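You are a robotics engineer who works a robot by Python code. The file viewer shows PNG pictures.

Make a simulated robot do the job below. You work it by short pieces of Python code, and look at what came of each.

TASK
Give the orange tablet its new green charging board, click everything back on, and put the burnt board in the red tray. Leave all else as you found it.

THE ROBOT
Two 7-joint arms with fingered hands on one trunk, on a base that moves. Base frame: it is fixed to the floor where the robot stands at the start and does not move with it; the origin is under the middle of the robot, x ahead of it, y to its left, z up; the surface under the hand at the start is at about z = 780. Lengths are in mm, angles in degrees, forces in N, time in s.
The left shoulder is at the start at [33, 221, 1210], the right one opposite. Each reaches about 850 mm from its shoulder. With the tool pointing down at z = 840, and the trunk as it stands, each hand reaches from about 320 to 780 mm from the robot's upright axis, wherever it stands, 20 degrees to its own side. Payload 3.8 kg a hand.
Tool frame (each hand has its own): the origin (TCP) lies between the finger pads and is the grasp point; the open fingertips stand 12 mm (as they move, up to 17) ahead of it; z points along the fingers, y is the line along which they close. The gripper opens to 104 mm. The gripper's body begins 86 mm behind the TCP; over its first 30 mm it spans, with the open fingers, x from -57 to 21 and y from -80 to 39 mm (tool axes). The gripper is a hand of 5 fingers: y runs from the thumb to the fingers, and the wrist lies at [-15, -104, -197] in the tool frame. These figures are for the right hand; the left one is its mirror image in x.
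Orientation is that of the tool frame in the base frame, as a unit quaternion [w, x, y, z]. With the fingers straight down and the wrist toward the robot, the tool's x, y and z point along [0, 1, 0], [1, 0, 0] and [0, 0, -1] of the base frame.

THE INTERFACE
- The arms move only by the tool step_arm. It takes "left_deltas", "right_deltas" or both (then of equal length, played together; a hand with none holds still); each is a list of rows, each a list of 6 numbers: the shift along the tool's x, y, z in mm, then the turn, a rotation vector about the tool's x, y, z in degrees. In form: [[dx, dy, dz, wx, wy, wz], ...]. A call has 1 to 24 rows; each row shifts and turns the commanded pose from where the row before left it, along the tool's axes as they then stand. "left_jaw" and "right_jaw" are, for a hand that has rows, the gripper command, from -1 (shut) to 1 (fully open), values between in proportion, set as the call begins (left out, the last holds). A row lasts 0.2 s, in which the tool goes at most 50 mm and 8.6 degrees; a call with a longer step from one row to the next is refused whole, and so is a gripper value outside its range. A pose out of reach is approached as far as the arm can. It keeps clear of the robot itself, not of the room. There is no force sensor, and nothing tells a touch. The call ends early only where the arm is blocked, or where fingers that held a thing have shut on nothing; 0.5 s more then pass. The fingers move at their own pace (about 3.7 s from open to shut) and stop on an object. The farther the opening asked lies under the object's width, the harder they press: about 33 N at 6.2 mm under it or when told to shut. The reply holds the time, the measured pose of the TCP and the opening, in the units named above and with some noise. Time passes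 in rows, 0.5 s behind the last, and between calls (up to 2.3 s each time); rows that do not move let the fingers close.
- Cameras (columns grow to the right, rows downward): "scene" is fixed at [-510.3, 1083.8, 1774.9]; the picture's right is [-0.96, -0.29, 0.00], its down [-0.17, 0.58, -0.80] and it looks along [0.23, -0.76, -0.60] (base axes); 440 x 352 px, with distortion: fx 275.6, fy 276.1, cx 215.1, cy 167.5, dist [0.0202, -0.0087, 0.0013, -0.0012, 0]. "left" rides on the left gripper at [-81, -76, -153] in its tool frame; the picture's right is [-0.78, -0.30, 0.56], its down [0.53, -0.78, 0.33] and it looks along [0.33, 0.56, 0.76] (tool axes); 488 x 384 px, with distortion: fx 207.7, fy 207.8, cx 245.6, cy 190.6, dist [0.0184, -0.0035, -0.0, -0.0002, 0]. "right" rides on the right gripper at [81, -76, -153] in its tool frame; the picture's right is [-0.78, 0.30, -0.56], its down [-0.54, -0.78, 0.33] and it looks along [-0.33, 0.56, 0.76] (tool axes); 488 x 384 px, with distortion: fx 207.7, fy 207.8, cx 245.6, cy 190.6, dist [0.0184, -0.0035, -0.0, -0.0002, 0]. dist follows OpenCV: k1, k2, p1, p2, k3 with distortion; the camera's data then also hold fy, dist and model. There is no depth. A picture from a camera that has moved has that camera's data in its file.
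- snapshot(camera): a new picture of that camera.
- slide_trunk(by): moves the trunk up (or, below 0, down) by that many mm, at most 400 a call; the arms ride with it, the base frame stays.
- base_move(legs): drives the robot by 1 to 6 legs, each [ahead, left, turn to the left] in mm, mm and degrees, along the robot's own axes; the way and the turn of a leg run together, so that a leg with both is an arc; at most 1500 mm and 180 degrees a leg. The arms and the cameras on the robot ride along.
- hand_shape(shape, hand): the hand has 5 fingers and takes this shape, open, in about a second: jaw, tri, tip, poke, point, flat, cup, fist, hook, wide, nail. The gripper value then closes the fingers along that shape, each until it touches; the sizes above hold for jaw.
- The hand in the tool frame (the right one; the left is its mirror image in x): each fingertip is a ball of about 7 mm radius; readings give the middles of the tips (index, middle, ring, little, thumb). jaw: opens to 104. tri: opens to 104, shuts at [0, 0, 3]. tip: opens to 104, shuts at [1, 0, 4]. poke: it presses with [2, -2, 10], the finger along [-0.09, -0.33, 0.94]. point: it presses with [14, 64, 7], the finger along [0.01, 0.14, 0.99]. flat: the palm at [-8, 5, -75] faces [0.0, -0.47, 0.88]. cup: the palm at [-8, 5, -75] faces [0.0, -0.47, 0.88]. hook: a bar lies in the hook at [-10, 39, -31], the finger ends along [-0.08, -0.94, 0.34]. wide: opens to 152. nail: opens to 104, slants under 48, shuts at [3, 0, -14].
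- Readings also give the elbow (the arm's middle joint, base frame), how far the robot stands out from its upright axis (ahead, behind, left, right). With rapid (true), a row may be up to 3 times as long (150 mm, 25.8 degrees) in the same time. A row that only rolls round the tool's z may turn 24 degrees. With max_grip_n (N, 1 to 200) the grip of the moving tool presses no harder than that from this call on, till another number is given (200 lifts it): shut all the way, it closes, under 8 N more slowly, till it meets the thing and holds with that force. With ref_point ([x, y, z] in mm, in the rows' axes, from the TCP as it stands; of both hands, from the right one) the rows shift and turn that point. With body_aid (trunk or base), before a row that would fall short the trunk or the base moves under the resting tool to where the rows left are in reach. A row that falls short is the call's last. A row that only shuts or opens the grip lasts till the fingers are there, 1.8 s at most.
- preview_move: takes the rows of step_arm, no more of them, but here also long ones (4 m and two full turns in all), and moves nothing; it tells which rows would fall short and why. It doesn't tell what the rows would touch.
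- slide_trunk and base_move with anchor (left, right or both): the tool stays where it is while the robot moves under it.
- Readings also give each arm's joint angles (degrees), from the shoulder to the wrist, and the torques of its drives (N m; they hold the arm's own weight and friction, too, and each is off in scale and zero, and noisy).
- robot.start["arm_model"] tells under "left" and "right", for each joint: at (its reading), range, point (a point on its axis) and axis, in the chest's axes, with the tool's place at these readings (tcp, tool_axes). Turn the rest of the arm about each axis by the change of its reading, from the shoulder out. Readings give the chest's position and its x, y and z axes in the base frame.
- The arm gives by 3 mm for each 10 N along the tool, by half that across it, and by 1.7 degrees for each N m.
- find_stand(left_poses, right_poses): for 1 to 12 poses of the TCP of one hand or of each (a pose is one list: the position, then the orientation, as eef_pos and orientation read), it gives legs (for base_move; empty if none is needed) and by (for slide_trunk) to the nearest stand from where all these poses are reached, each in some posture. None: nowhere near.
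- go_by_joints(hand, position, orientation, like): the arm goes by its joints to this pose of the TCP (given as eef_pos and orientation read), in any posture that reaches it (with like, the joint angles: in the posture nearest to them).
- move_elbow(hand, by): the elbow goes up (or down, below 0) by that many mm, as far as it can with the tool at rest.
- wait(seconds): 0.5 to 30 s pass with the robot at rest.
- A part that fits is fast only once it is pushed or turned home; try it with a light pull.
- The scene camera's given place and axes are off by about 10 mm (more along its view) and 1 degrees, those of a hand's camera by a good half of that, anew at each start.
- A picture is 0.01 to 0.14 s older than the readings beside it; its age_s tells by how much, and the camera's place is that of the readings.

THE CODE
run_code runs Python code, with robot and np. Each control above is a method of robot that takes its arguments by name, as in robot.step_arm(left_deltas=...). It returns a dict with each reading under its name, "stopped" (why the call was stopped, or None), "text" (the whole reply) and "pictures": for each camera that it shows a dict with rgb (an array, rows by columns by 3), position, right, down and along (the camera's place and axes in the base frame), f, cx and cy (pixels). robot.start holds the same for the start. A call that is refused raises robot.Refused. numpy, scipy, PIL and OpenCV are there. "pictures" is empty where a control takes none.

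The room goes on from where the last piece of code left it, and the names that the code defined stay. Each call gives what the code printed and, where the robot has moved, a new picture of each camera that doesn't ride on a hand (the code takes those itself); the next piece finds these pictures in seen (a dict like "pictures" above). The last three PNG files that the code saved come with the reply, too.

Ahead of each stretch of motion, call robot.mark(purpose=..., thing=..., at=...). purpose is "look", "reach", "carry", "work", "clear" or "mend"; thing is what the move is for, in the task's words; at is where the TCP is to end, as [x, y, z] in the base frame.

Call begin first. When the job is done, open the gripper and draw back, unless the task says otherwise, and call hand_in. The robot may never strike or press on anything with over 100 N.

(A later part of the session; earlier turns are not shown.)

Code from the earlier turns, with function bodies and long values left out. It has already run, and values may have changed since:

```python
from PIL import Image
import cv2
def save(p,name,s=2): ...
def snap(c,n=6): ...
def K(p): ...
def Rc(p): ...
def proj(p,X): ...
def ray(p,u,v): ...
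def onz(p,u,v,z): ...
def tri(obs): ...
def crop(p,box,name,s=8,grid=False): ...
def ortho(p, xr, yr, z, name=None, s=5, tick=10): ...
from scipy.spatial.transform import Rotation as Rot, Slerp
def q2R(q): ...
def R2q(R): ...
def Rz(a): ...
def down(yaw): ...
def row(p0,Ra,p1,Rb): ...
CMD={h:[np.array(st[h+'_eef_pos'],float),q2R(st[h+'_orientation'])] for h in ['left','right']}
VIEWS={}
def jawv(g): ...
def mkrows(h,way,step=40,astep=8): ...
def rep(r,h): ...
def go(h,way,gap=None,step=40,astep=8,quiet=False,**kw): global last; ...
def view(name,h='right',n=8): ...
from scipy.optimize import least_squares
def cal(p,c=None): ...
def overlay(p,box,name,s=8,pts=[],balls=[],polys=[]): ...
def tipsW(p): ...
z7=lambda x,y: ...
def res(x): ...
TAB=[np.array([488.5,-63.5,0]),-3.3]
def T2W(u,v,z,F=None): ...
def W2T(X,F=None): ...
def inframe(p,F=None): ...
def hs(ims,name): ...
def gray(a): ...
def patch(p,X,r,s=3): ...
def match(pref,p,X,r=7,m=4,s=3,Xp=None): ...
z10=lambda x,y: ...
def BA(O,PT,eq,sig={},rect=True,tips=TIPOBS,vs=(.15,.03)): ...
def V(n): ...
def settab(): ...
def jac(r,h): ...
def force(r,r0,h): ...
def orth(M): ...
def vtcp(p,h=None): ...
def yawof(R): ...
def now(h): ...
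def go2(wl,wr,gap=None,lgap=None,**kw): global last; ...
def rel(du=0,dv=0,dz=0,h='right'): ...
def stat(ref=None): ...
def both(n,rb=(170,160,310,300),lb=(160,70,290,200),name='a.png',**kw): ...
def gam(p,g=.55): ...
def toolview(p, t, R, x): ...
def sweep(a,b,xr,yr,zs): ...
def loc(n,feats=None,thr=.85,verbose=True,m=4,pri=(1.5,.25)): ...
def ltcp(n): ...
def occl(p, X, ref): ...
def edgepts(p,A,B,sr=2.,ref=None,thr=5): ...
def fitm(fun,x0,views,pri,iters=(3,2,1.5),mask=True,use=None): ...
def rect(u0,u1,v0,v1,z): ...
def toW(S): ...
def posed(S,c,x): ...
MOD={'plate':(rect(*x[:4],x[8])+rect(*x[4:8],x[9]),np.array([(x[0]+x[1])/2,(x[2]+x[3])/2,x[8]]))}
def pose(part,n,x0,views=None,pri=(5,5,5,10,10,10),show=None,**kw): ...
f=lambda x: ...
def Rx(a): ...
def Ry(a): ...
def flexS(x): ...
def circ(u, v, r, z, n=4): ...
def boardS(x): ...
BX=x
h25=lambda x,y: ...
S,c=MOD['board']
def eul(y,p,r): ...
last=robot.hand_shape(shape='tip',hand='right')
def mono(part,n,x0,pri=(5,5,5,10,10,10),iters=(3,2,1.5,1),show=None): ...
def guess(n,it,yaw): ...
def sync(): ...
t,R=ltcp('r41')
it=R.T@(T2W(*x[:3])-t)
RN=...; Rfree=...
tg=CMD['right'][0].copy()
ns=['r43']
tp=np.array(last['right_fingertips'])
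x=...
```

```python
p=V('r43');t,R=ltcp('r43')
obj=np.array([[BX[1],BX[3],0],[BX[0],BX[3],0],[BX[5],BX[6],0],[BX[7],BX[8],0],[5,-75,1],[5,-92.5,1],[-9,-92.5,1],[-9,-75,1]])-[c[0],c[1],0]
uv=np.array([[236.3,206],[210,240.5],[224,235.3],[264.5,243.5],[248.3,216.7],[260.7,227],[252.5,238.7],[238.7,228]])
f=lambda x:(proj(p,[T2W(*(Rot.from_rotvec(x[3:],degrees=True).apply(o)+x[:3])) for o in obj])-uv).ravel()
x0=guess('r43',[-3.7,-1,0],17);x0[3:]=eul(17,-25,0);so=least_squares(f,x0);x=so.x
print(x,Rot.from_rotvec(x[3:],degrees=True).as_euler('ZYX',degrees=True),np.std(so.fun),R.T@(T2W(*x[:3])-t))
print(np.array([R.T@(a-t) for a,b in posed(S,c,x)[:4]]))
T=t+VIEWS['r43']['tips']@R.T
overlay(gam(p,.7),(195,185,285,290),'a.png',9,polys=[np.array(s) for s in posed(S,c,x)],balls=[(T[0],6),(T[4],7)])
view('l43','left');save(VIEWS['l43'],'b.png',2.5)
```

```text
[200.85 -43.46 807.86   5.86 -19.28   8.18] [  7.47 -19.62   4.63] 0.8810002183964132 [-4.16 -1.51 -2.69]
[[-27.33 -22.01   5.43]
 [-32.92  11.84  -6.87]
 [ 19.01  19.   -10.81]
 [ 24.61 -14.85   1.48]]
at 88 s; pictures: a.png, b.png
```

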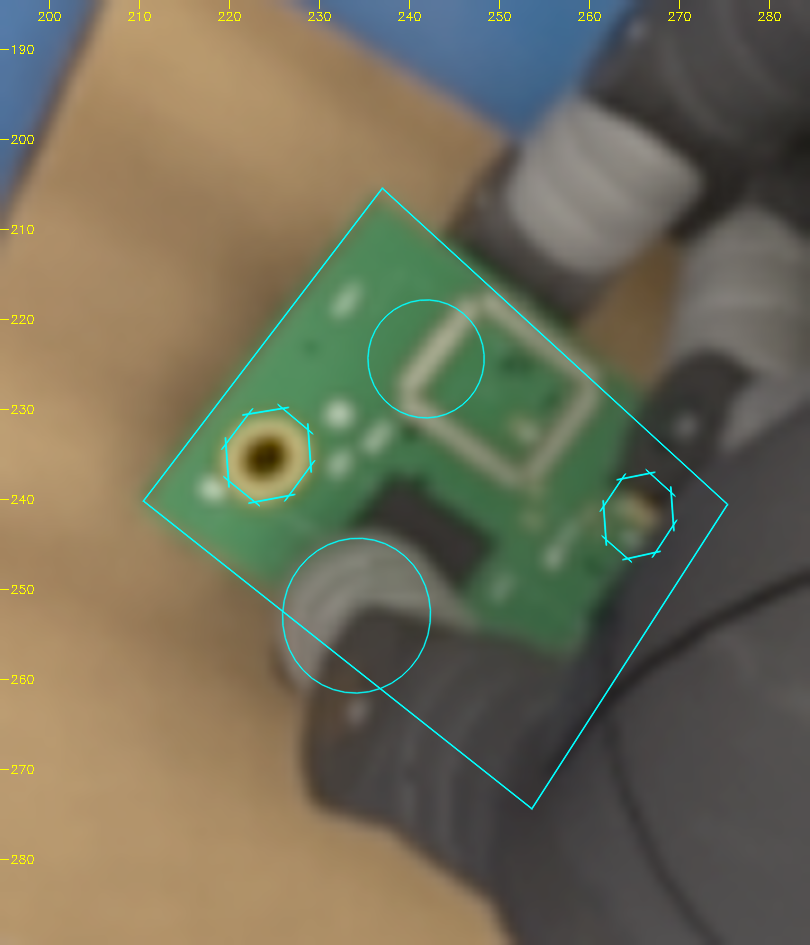

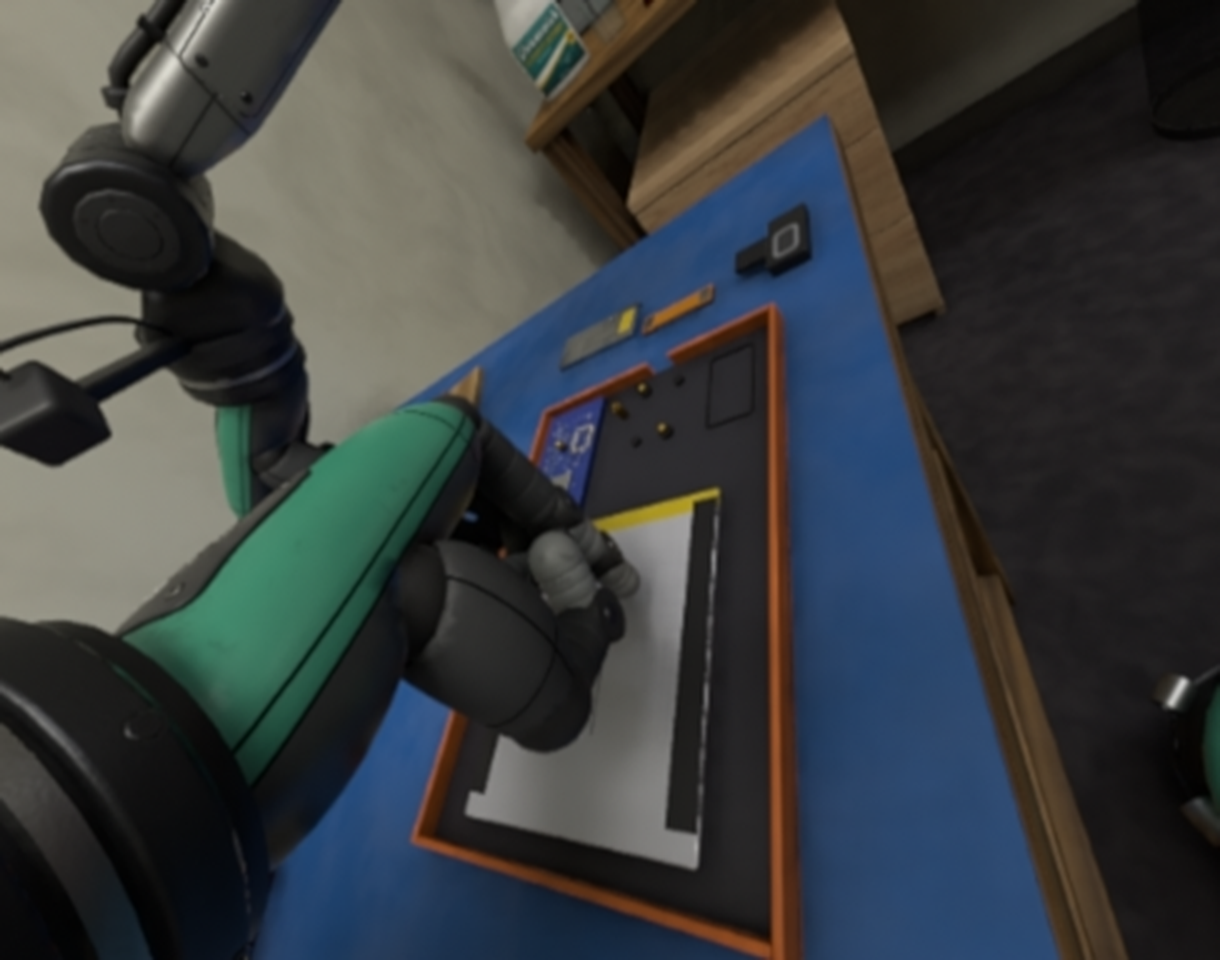

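```python
tg=CMD['right'][0]+[0,0,2]
go('right',[(tg,None),(tg,None),(tg,None)],gap=46);stat()
view('r44');overlay(V('r44'),(180,170,300,300),'a.png',7)
```

```text
right t 89.6 pos [688.2, -118.6, 803.9] err [ 0.4 -1.3  1.2] rot [-0.2  0.1 -0.2] gap 39.0 tq [11.51, 7.33, 8.53, 3.72, -0.09, 0.65, 0.02] 
  T [200.94 -38.06 805.24] yaw 16.96 F (array([0.1, 0.1, 0.5]), 0.6) tips [0.5, 26.7, 4.0] [1.2, -27.7, 3.2]
at 90 s; pictures: scene, a.png
```

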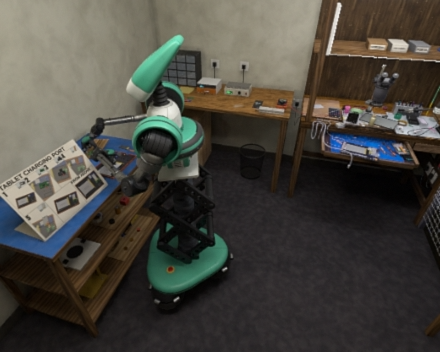

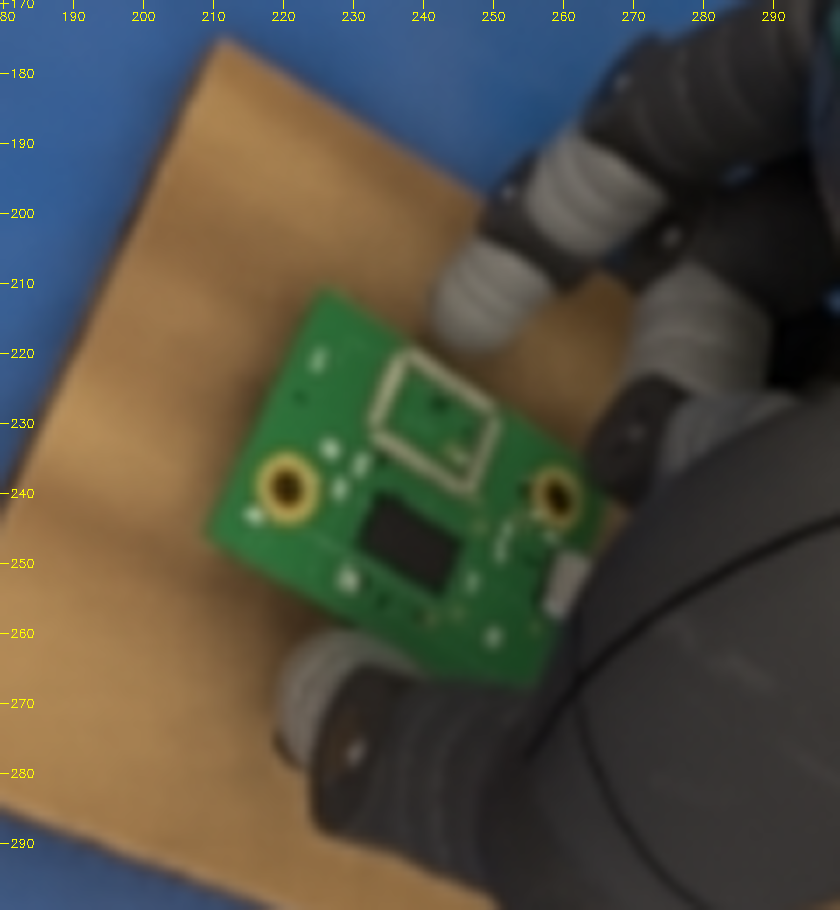

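```python
t,R=ltcp('r44');dz=last['right_eef_pos'][2]-798
x=mono('board','r44',guess('r44',[-4,-1,5],15),pri=(5,5,3,3,3,10),iters=(4,3,2,1.5,1))
x=mono('board','r44',np.r_[x[:2],t[2]-dz,0,0,x[5]],pri=(5,5,.1,.1,.1,10))
it=R.T@(T2W(*x[:3])-t);B=np.array(last['right_eef_pos'])+R@it
RN=down(x[5]+TAB[1])@Rx(-2);tg=B-RN@[-3,-.6,-10.8]+[.5,.7,-.7];print(B,tg)
robot.mark(purpose='mend',thing='new green charging board (take it with the nails)',at=tg.tolist())
last=robot.hand_shape(shape='nail',hand='right');print(last['stopped'])
go('right',[(np.r_[tg[:2],803],RN)],gap=45);print(last['right_fingertips'][0])
while last['right_finger_gap']>48: go('right',[(CMD['right'][0],None)],gap=45)
go('right',[(tg+[0,0,3],None,7),(tg,None,3),(tg,None)]);stat();Rfree=last
view('r45');x=mono('board','r45',guess('r45',[-3,-.6,-10.8],x[5]),pri=(5,5,3,.3,.3,10),show='a.png')
t,R=ltcp('r45');dz=last['right_eef_pos'][2]-798
x=mono('board','r45',np.r_[x[:2],t[2]-dz,0,0,x[5]],pri=(5,5,.1,.1,.1,10))
```

```text
board r44 mono [197.94 -41.73 805.78  -4.57   3.47  12.58] sd [0.5  0.26 0.97 0.56 0.66 0.26] 0.11 109 in tool [-2.67 -3.85 -0.54]
board r44 mono [201.06 -42.8  799.38  -0.04  -0.03  14.75] sd [0.08 0.06 0.11 0.11 0.1  0.18] 0.11 109 in tool [-4.61 -1.17  5.85]
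[ 688.09 -123.35  798.05] [ 688.98 -119.52  786.57]
None
right t 91.3 pos [689.0, -120.6, 804.5] err [ 0.  -1.1  1.5] rot [-0.3  0.1  0. ] gap 62.5 tq [11.6, 8.33, 8.78, 3.99, -0.1, 0.7, 0.0] 
[0.1, 34.6, -3.8]
right t 92.0 pos [689.1, -120.5, 804.4] err [ 0.1 -1.   1.4] rot [-0.3  0.1  0. ] gap 46.7 tq [11.65, 7.93, 8.37, 3.99, -0.16, 0.63, 0.01] 
right t 93.0 pos [688.9, -119.6, 787.3] err [-0.1 -0.1  0.7] rot [-0.3  0.1  0. ] gap 45.5 tq [12.03, 7.73, 8.41, 3.91, -0.18, 0.74, 0.01] 
  T [201.97 -40.04 788.5 ] yaw 14.82 F (array([-0.5,  0.2,  0.2]), -0.1) tips [0.9, 30.3, -14.0] [0.7, -30.4, -15.7]
board r45 mono [200.35 -42.05 799.57  -0.13   0.22  14.56] sd [0.36 0.17 0.59 0.32 0.36 0.25] 0.12 100 in tool [ -1.51  -1.73 -11.13]
board r45 mono [200.55 -42.14 799.2   -0.01   0.02  14.64] sd [0.08 0.06 0.1  0.1  0.1  0.2 ] 0.11 100 in tool [ -1.65  -1.56 -10.76]
at 93 s; pictures: scene, a.png
```

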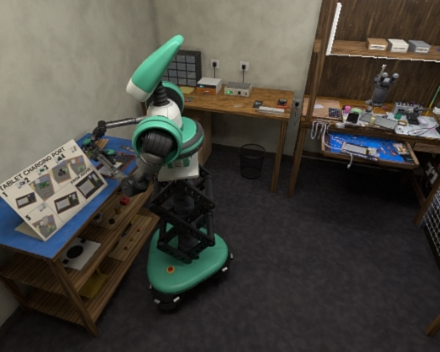

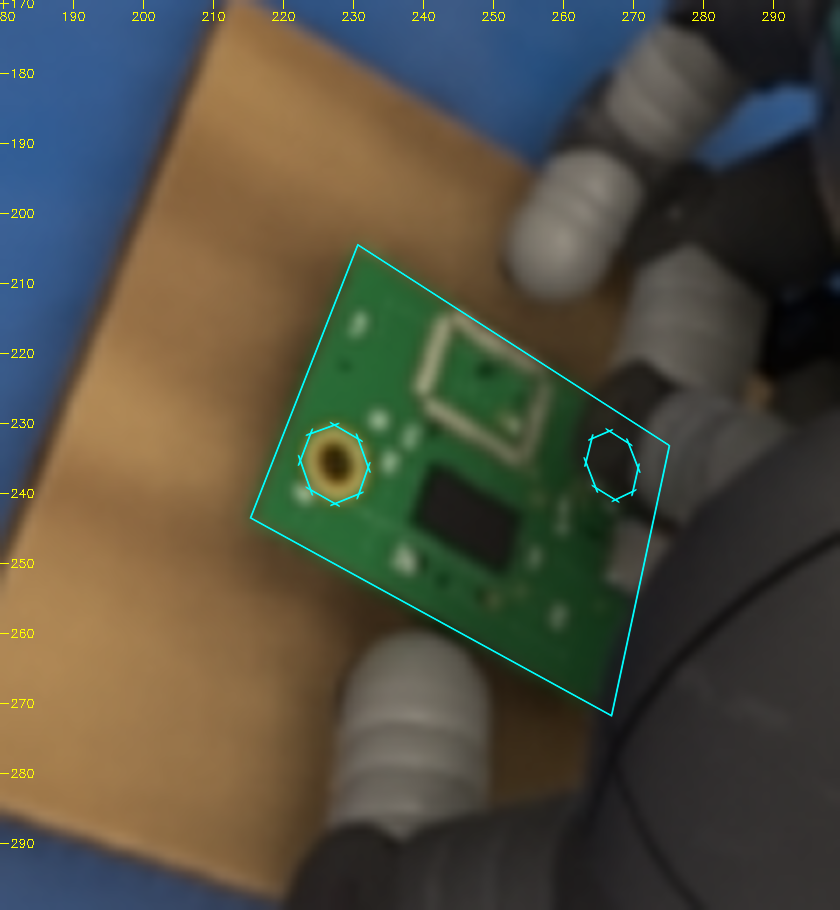

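```python
tg=CMD['right'][0]+down(11)@[1.2,-.8,0]
go('right',[(tg,None)]*4,gap=0,max_grip_n=6);stat()
view('r46');x=mono('board','r46',guess('r46',[-2.7,-1,-10.8],14.6),pri=(5,5,1,5,5,10))
hs([overlay(V(n),(195,180,290,300),None,7) for n in ['r45','r46']],'a.png')
```

```text
right t 94.2 pos [688.4, -119.0, 787.7] err [ 0.4 -0.5  1.1] rot [-0.3  0.1  0. ] gap 31.2 tq [11.02, 8.34, 8.2, 4.02, -0.03, 0.62, 0.01] 
  T [201.58 -40.51 788.99] yaw 14.76 F (array([ 1.2, -0. , -0.2]), 1.0) tips [3.0, 21.2, -13.3] [2.0, -25.2, -14.7]
board r46 mono [197.76 -43.29 803.13  -1.79   1.95  14.29] sd [0.78 0.33 1.33 0.95 0.8  0.48] 0.15 86 in tool [ -1.74  -3.94 -14.28]
at 94 s; pictures: scene, a.png
```

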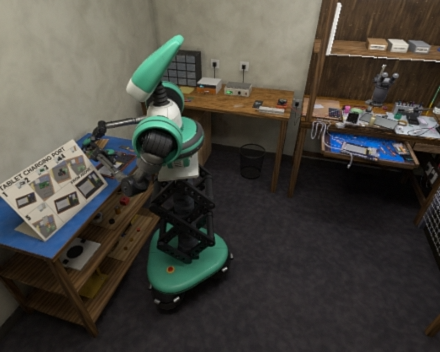

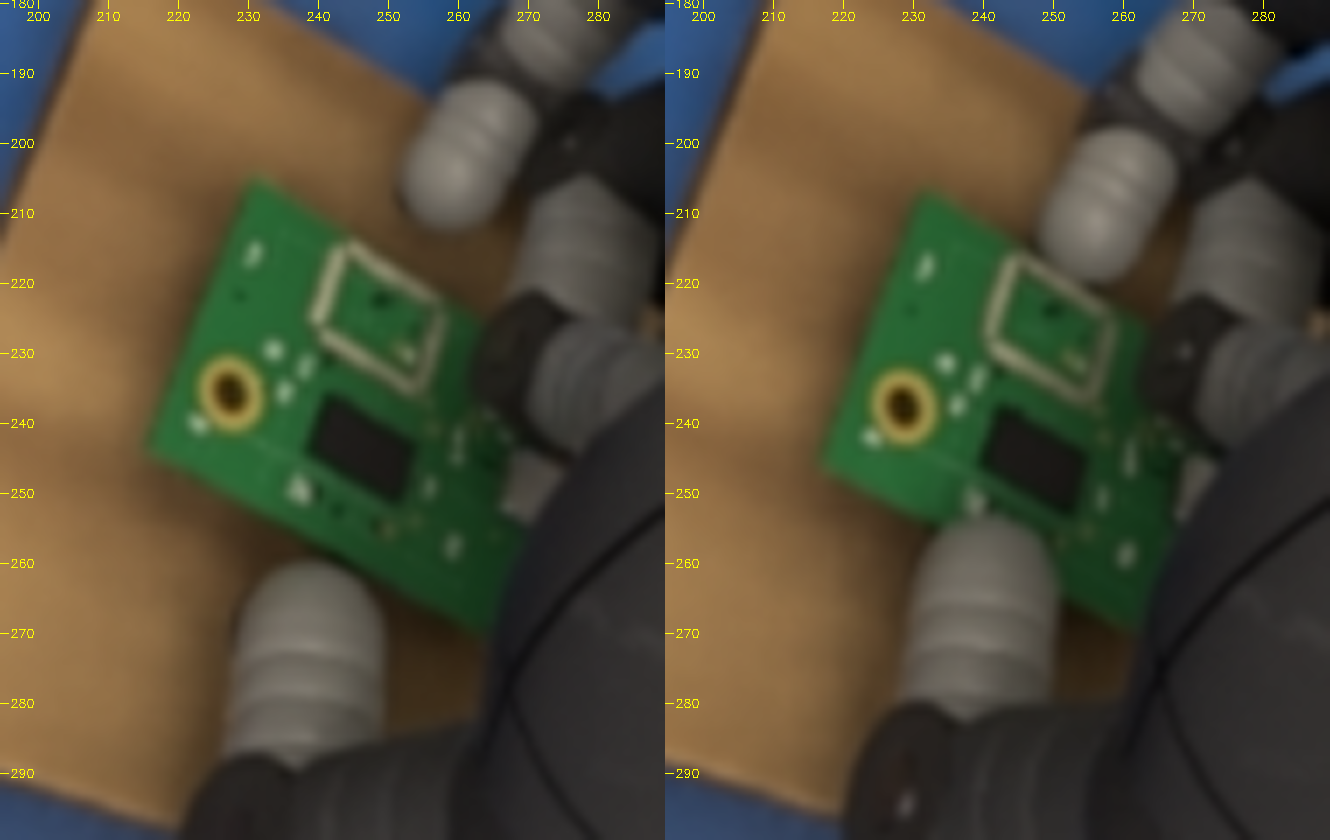

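```python
robot.mark(purpose='carry',thing='new green charging board into the tablet',at=T2W(-10.5,-85,779).tolist())
tg=CMD['right'][0].copy()
go('right',[(tg+[0,0,6],None,3)]);stat()
view('r47')
hs([overlay(V(n),(195,180,290,300),None,7) for n in ['r46','r47']],'a.png')
```

```text
right t 95.0 pos [688.3, -120.4, 792.9] err [ 0.3 -1.9  0.3] rot [-0.3  0.1  0. ] gap 28.5 tq [11.98, 7.37, 8.5, 4.53, -0.22, 0.62, 0.02] 
  T [201.48 -41.25 794.08] yaw 14.83 F (array([ 1.2,  0.4, -1.2]), 0.2) tips [2.5, 20.8, -13.0] [1.7, -23.8, -14.9]
at 95 s; pictures: scene, a.png
```

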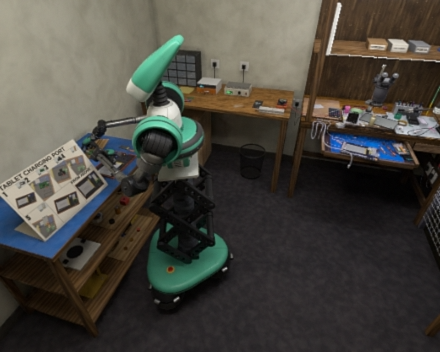

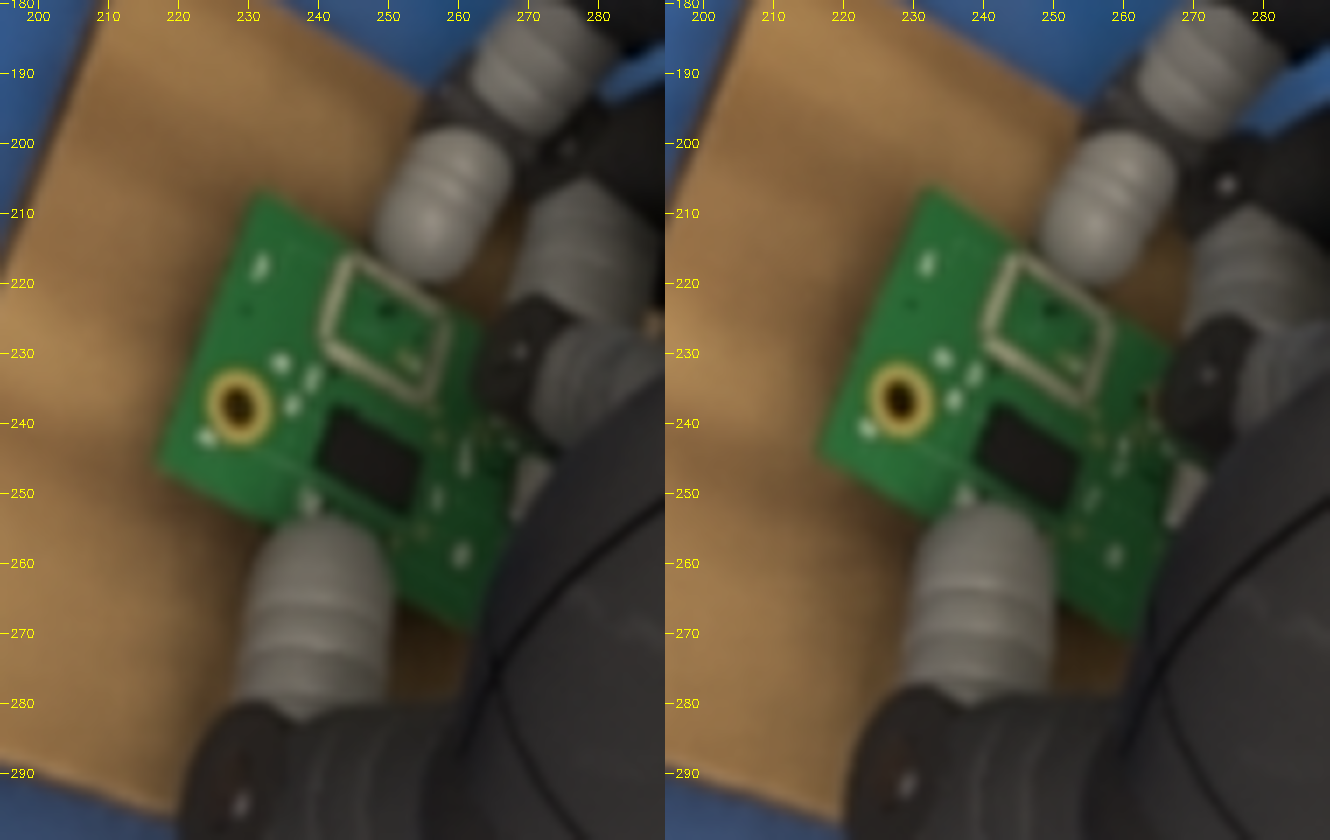

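```python
RB=down(TAB[1]+1.5)@Rx(-2)
tg=T2W(-10.8,-85,787)
go2([([462,-32,803],None,5),([462,-32,795.5],None,2)],[([665,-123,799],None,25),(T2W(5,-82,797),RB,36),(tg+[2,0,4],None,16),(tg,None)]);stat();Rfree=last
both('48',lb=(190,70,330,210),name='b.png');loc('r48');loc('l48');t=W2T(ltcp('r48')[0]);print(t)
x=pose('board','48',guess('r48',[-2.7,-1.5,-10.5],0),iters=(3,2,1.5,1),show='a.png')
```

```text
left t 96.9 pos [462.9, -31.4, 797.9] err [0.9 0.6 2.4] rot [-0.2  0.1 -0.1] gap 0.0 tq [10.12, -3.49, 1.84, 4.8, -0.08, 0.08, -0.12] 
right t 96.9 pos [470.8, -151.1, 787.4] err [-1.8 -0.9  0.4] rot [-0.  -0.2 -0.3] gap 28.3 tq [4.26, 6.66, 7.33, 3.82, -0.39, 0.24, -0.05] 
  T [-13.17 -86.35 787.76] yaw 1.3 F (array([1.4, 2.2, 1.4]), 4.0) tips [2.5, 20.8, -13.0] [1.4, -24.0, -14.3]
r48 shift [ 0.66 -0.16  0.59] rot [-0.15 -0.03 -0.  ] {'t2': 0.2, 't4': 0.1, 'can': 0.2, 'yn': 0.2, 'yf': 0.5}
l48 shift [-0.18 -0.79 -1.01] rot [-0.01  0.15  0.21] {'t1': 0.1, 't2': 0.1, 't3': 0.0, 'yn': 0.1}
[-12.07 -86.36 788.49]
board 48 pose [-14.41 -89.2  798.21   2.57  -2.27   0.15] sd [0.13 0.11 0.18 0.27 0.3  0.21] 0.17 136 | off home [-2.11 -1.46  8.92] | in tool [-2.81 -2.02 -9.8 ]
at 97 s; pictures: scene, b.png, a.png
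```

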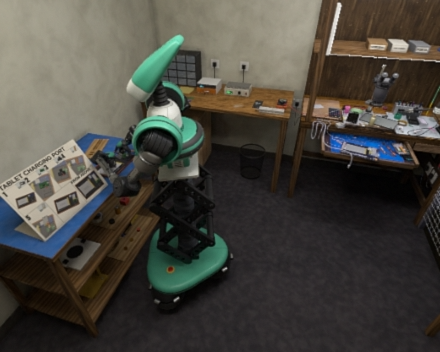

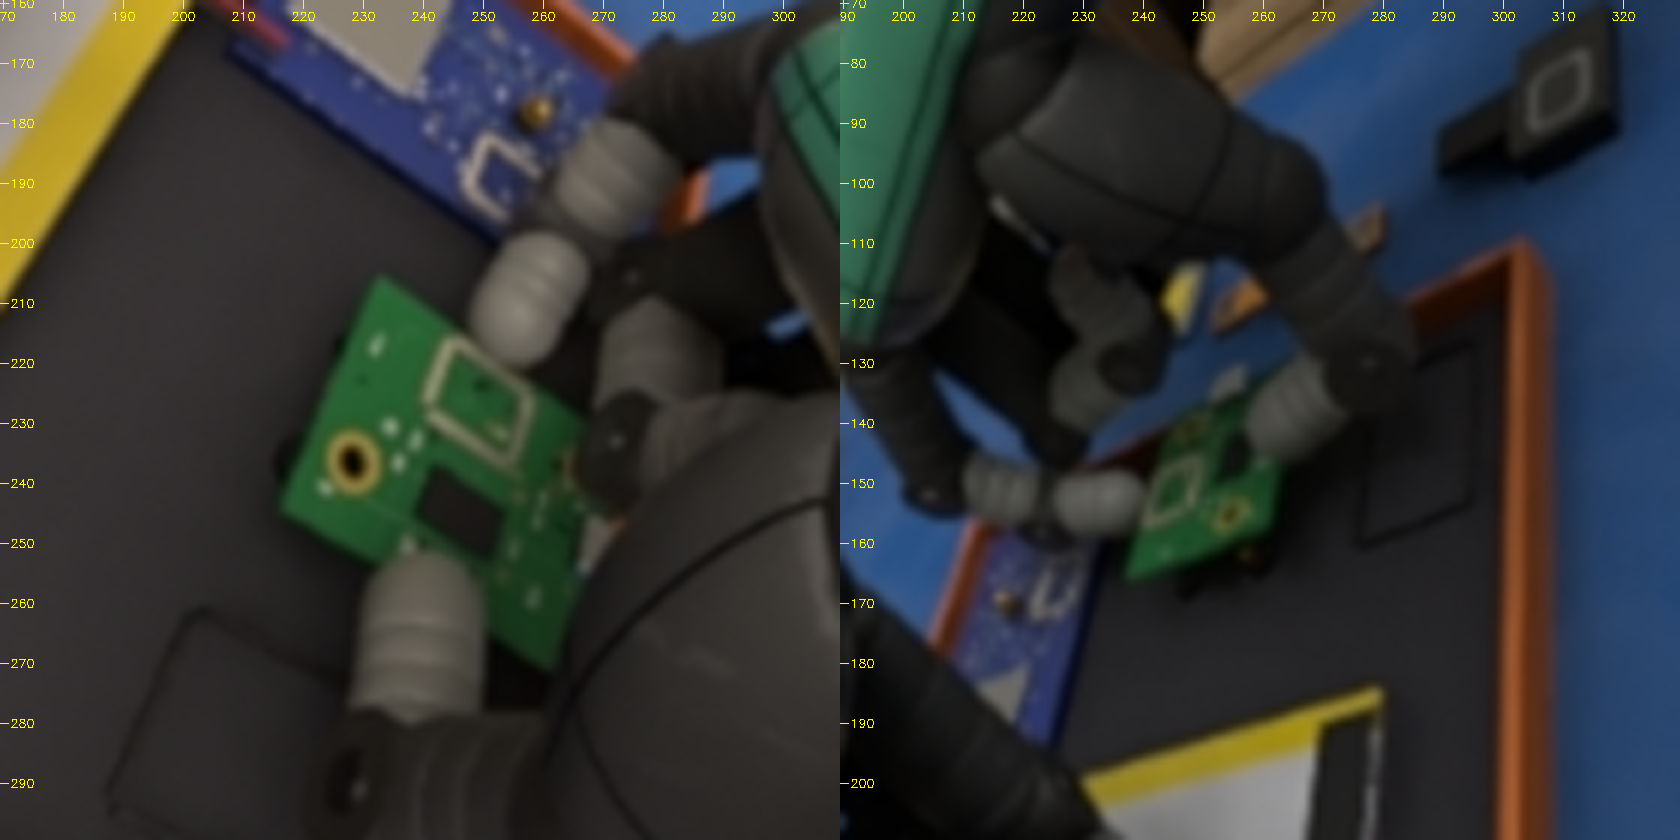

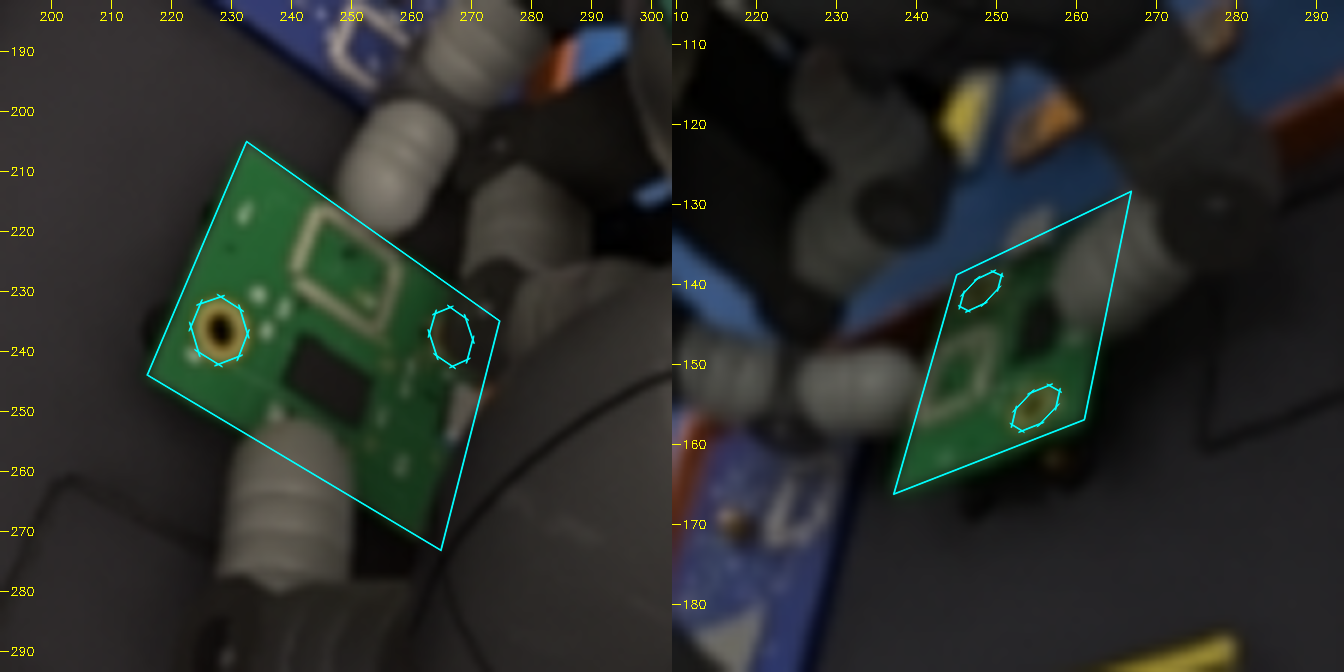

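```python
loc('l28',verbose=False)
for n in ['27','28','29']: pose('board',n,np.r_[c,0,0,0],iters=(1.5,1,1))
def rectify(n,part,x,ur,vr,s=10,g=.7):
    # picture of the part's own plane, in home coordinates
    p=gam(V(n),g);R=Rz(TAB[1])@Rot.from_rotvec(x[3:],degrees=True).as_matrix();q=dict(p);q['position']=R.T@(p['position']-T2W(*x[:3]))+MOD[part][1]
    for k in ['right','down','along']: q[k]=R.T@p[k]
    return ortho(q,ur,vr,MOD[part][1][2],None,s,5)
h0=np.r_[c,0,0,0]
A=[rectify(n,'board',xx,(-34,10),(-120,-57),11) for n,xx in [('r28',h0),('r48',x),('l28',h0),('l48',x)]]
for a in A:
    for vv in (BX[6],BX[8],-83.7): cv2.line(a,(int((-57-vv)*11),0),(int((-57-vv)*11),500),(255,0,0),1)
    for uu in (BX[5],BX[7]): cv2.line(a,(0,int((10-uu)*11)),(700,int((10-uu)*11)),(255,0,0),1)
Image.fromarray(np.vstack([np.hstack(A[:2]),np.hstack(A[2:])])).save('a.png')
```

```text
board 27 pose [-12.6  -87.52 789.78  -0.15  -0.11  -0.12] sd [0.09 0.09 0.16 0.32 0.26 0.19] 0.11 165 | off home [-0.3   0.22  0.48] | in tool [-3.38 -0.03  5.6 ]
board 28 pose [-12.2  -87.93 789.12  -0.19  -0.58   0.11] sd [0.13 0.11 0.22 0.45 0.29 0.24] 0.11 137 | off home [ 0.1  -0.19 -0.17] | in tool [ -3.43  -1.52 -10.5 ]
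board 29 pose [-12.13 -87.72 789.14   0.93  -1.42   1.33] sd [0.12 0.1  0.17 0.31 0.29 0.22] 0.09 128 | off home [ 0.18  0.02 -0.16] | in tool [ -2.95  -1.58 -10.11]
at 97 s; pictures: a.png
```

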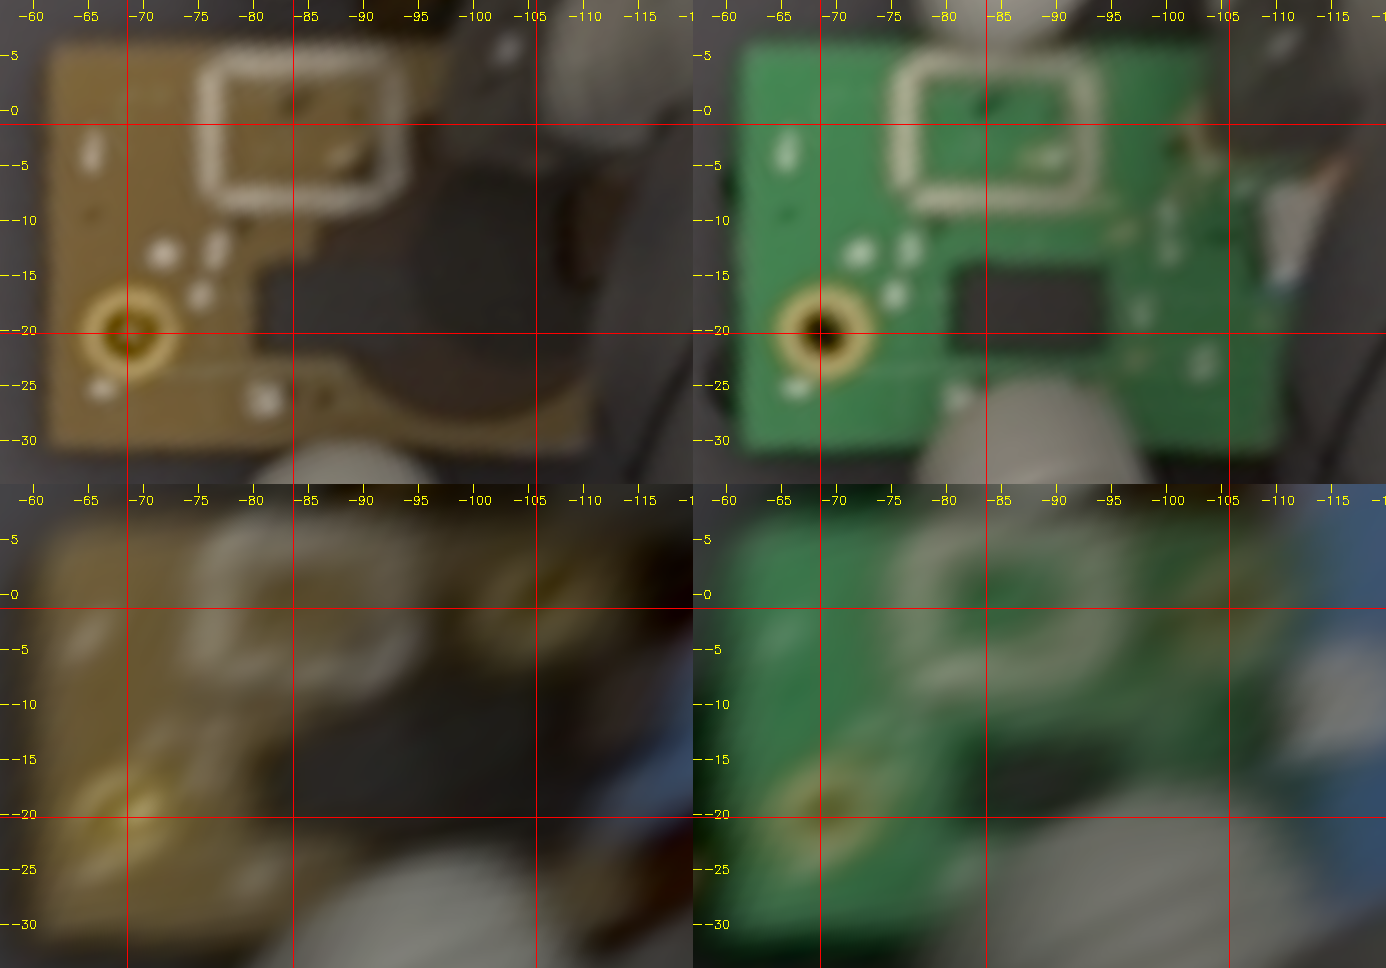

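```python
def corr(part,x,n,dz,off=(0,0),gr=(1,1,1)):
    c=MOD[part][1];t,R=ltcp('r'+n);Z=Rz(TAB[1])
    M=Z@Rot.from_rotvec(-x[3:6]*np.array(gr),degrees=True).as_matrix()@Z.T
    t1=T2W(*(c+[off[0],off[1],dz]))+M@(t-T2W(*x[:3]))
    return CMD['right'][0]+(t1-t),M@CMD['right'][1]
def meas(part,n,x0,iters=(2,1.5,1),**kw):
    both(n,lb=(190,70,330,210),name='b.png');loc('r'+n,verbose=False);loc('l'+n,verbose=False);print('  tcp',W2T(ltcp('r'+n)[0]))
    return pose(part,n,x0,iters=iters,show='a.png',**kw)
tg,R=corr('board',x,'48',3.0)
go('right',[(tg,R,3.5),(tg,None)]);stat();Rfree=last
x=meas('board','49',np.r_[c+[0,0,3.3],0,0,0])
```

```text
right t 98.0 pos [473.0, -149.2, 781.5] err [-1.4  0.1  0.6] rot [-0.1 -0.1  0. ] gap 28.3 tq [4.72, 6.6, 6.92, 3.82, -0.42, 0.26, 0.03] 
  T [-12.37 -85.11 782.15] yaw 1.38 F (array([-0.5, -0.3,  0.5]), -0.2) tips [2.5, 20.8, -13.0] [1.4, -24.0, -14.3]
  tcp [-11.01 -85.38 782.2 ]
board 49 pose [-12.67 -88.23 791.86   1.14   0.68   0.46] sd [0.12 0.12 0.19 0.27 0.29 0.2 ] 0.12 134 | off home [-0.37 -0.48  2.56] | in tool [-3.21 -1.76 -9.53]
at 98 s; pictures: scene, b.png, a.png
```

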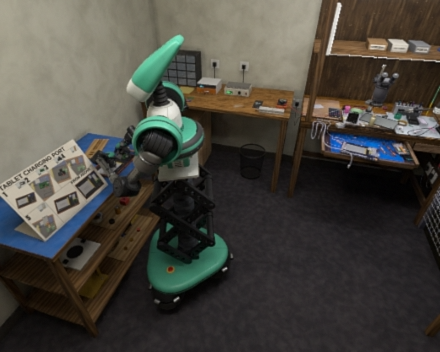

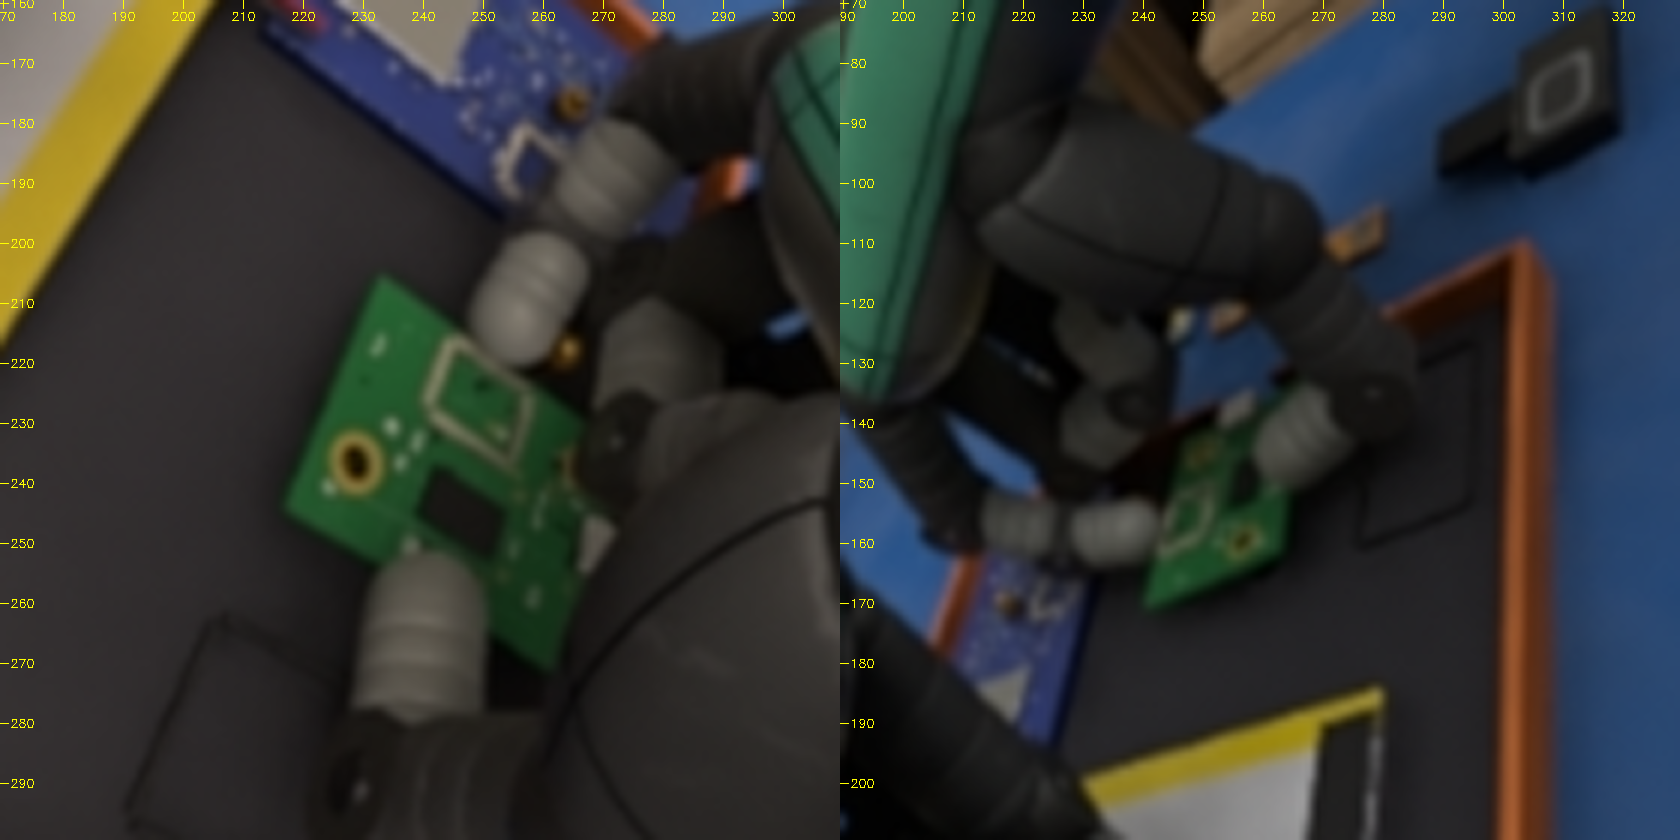

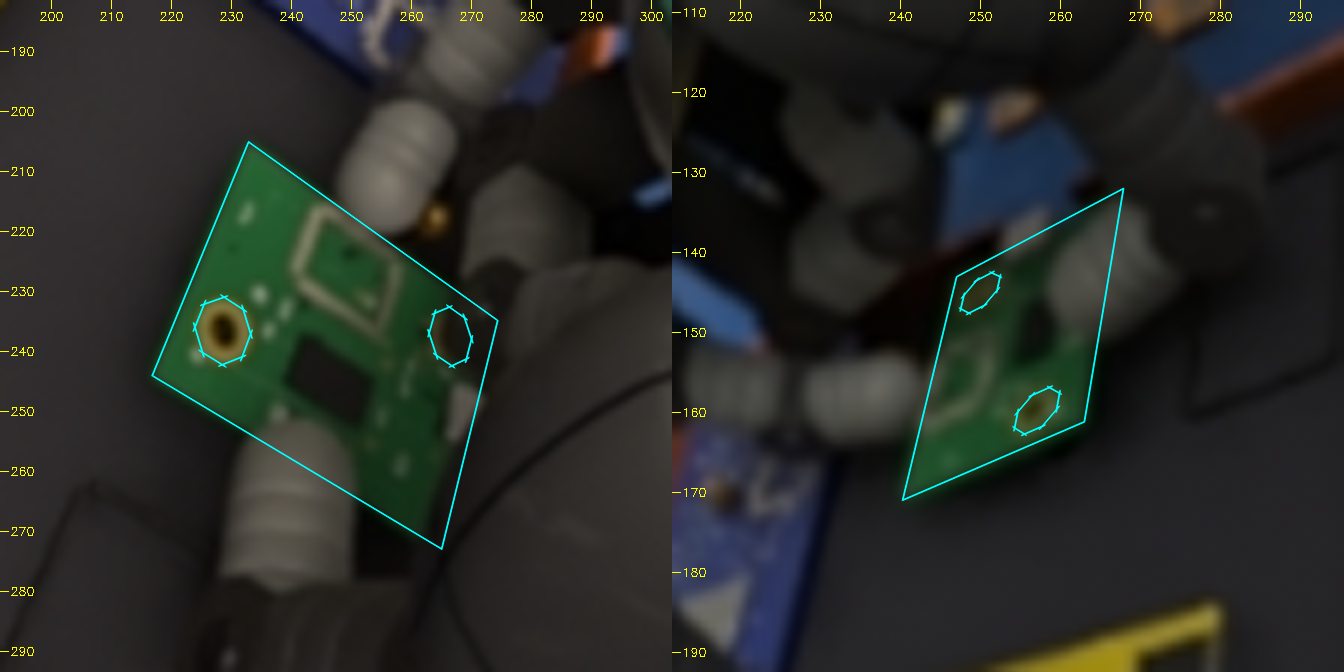

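```python
tg,R=corr('board',x,'49',-1.2,gr=(.7,.5,.6))
go('right',[(tg+[0,0,3.2],R,3.5),(tg,None,1.1),(tg,None)]);stat()
x=meas('board','50',np.r_[c+[0,0,.5],0,0,0])
```

```text
right t 99.0 pos [473.8, -148.8, 779.4] err [-1.1  0.2  2.3] rot [-0.1 -0.1 -0.1] gap 28.8 tq [3.56, 6.02, 6.59, 3.55, -0.37, 0.31, 0.03] 
  T [-10.42 -85.02 778.87] yaw 0.95 F (array([-0.6, -0.3,  1.9]), 1.0) tips [2.5, 20.8, -13.0] [1.4, -24.0, -14.3]
  tcp [ -9.78 -84.99 779.03]
board 50 pose [-12.2  -87.51 790.09  -1.57   0.77  -0.61] sd [0.15 0.13 0.26 0.5  0.33 0.28] 0.14 134 | off home [0.1  0.23 0.79] | in tool [ -3.13  -2.42 -10.9 ]
at 99 s; pictures: scene, b.png, a.png
```

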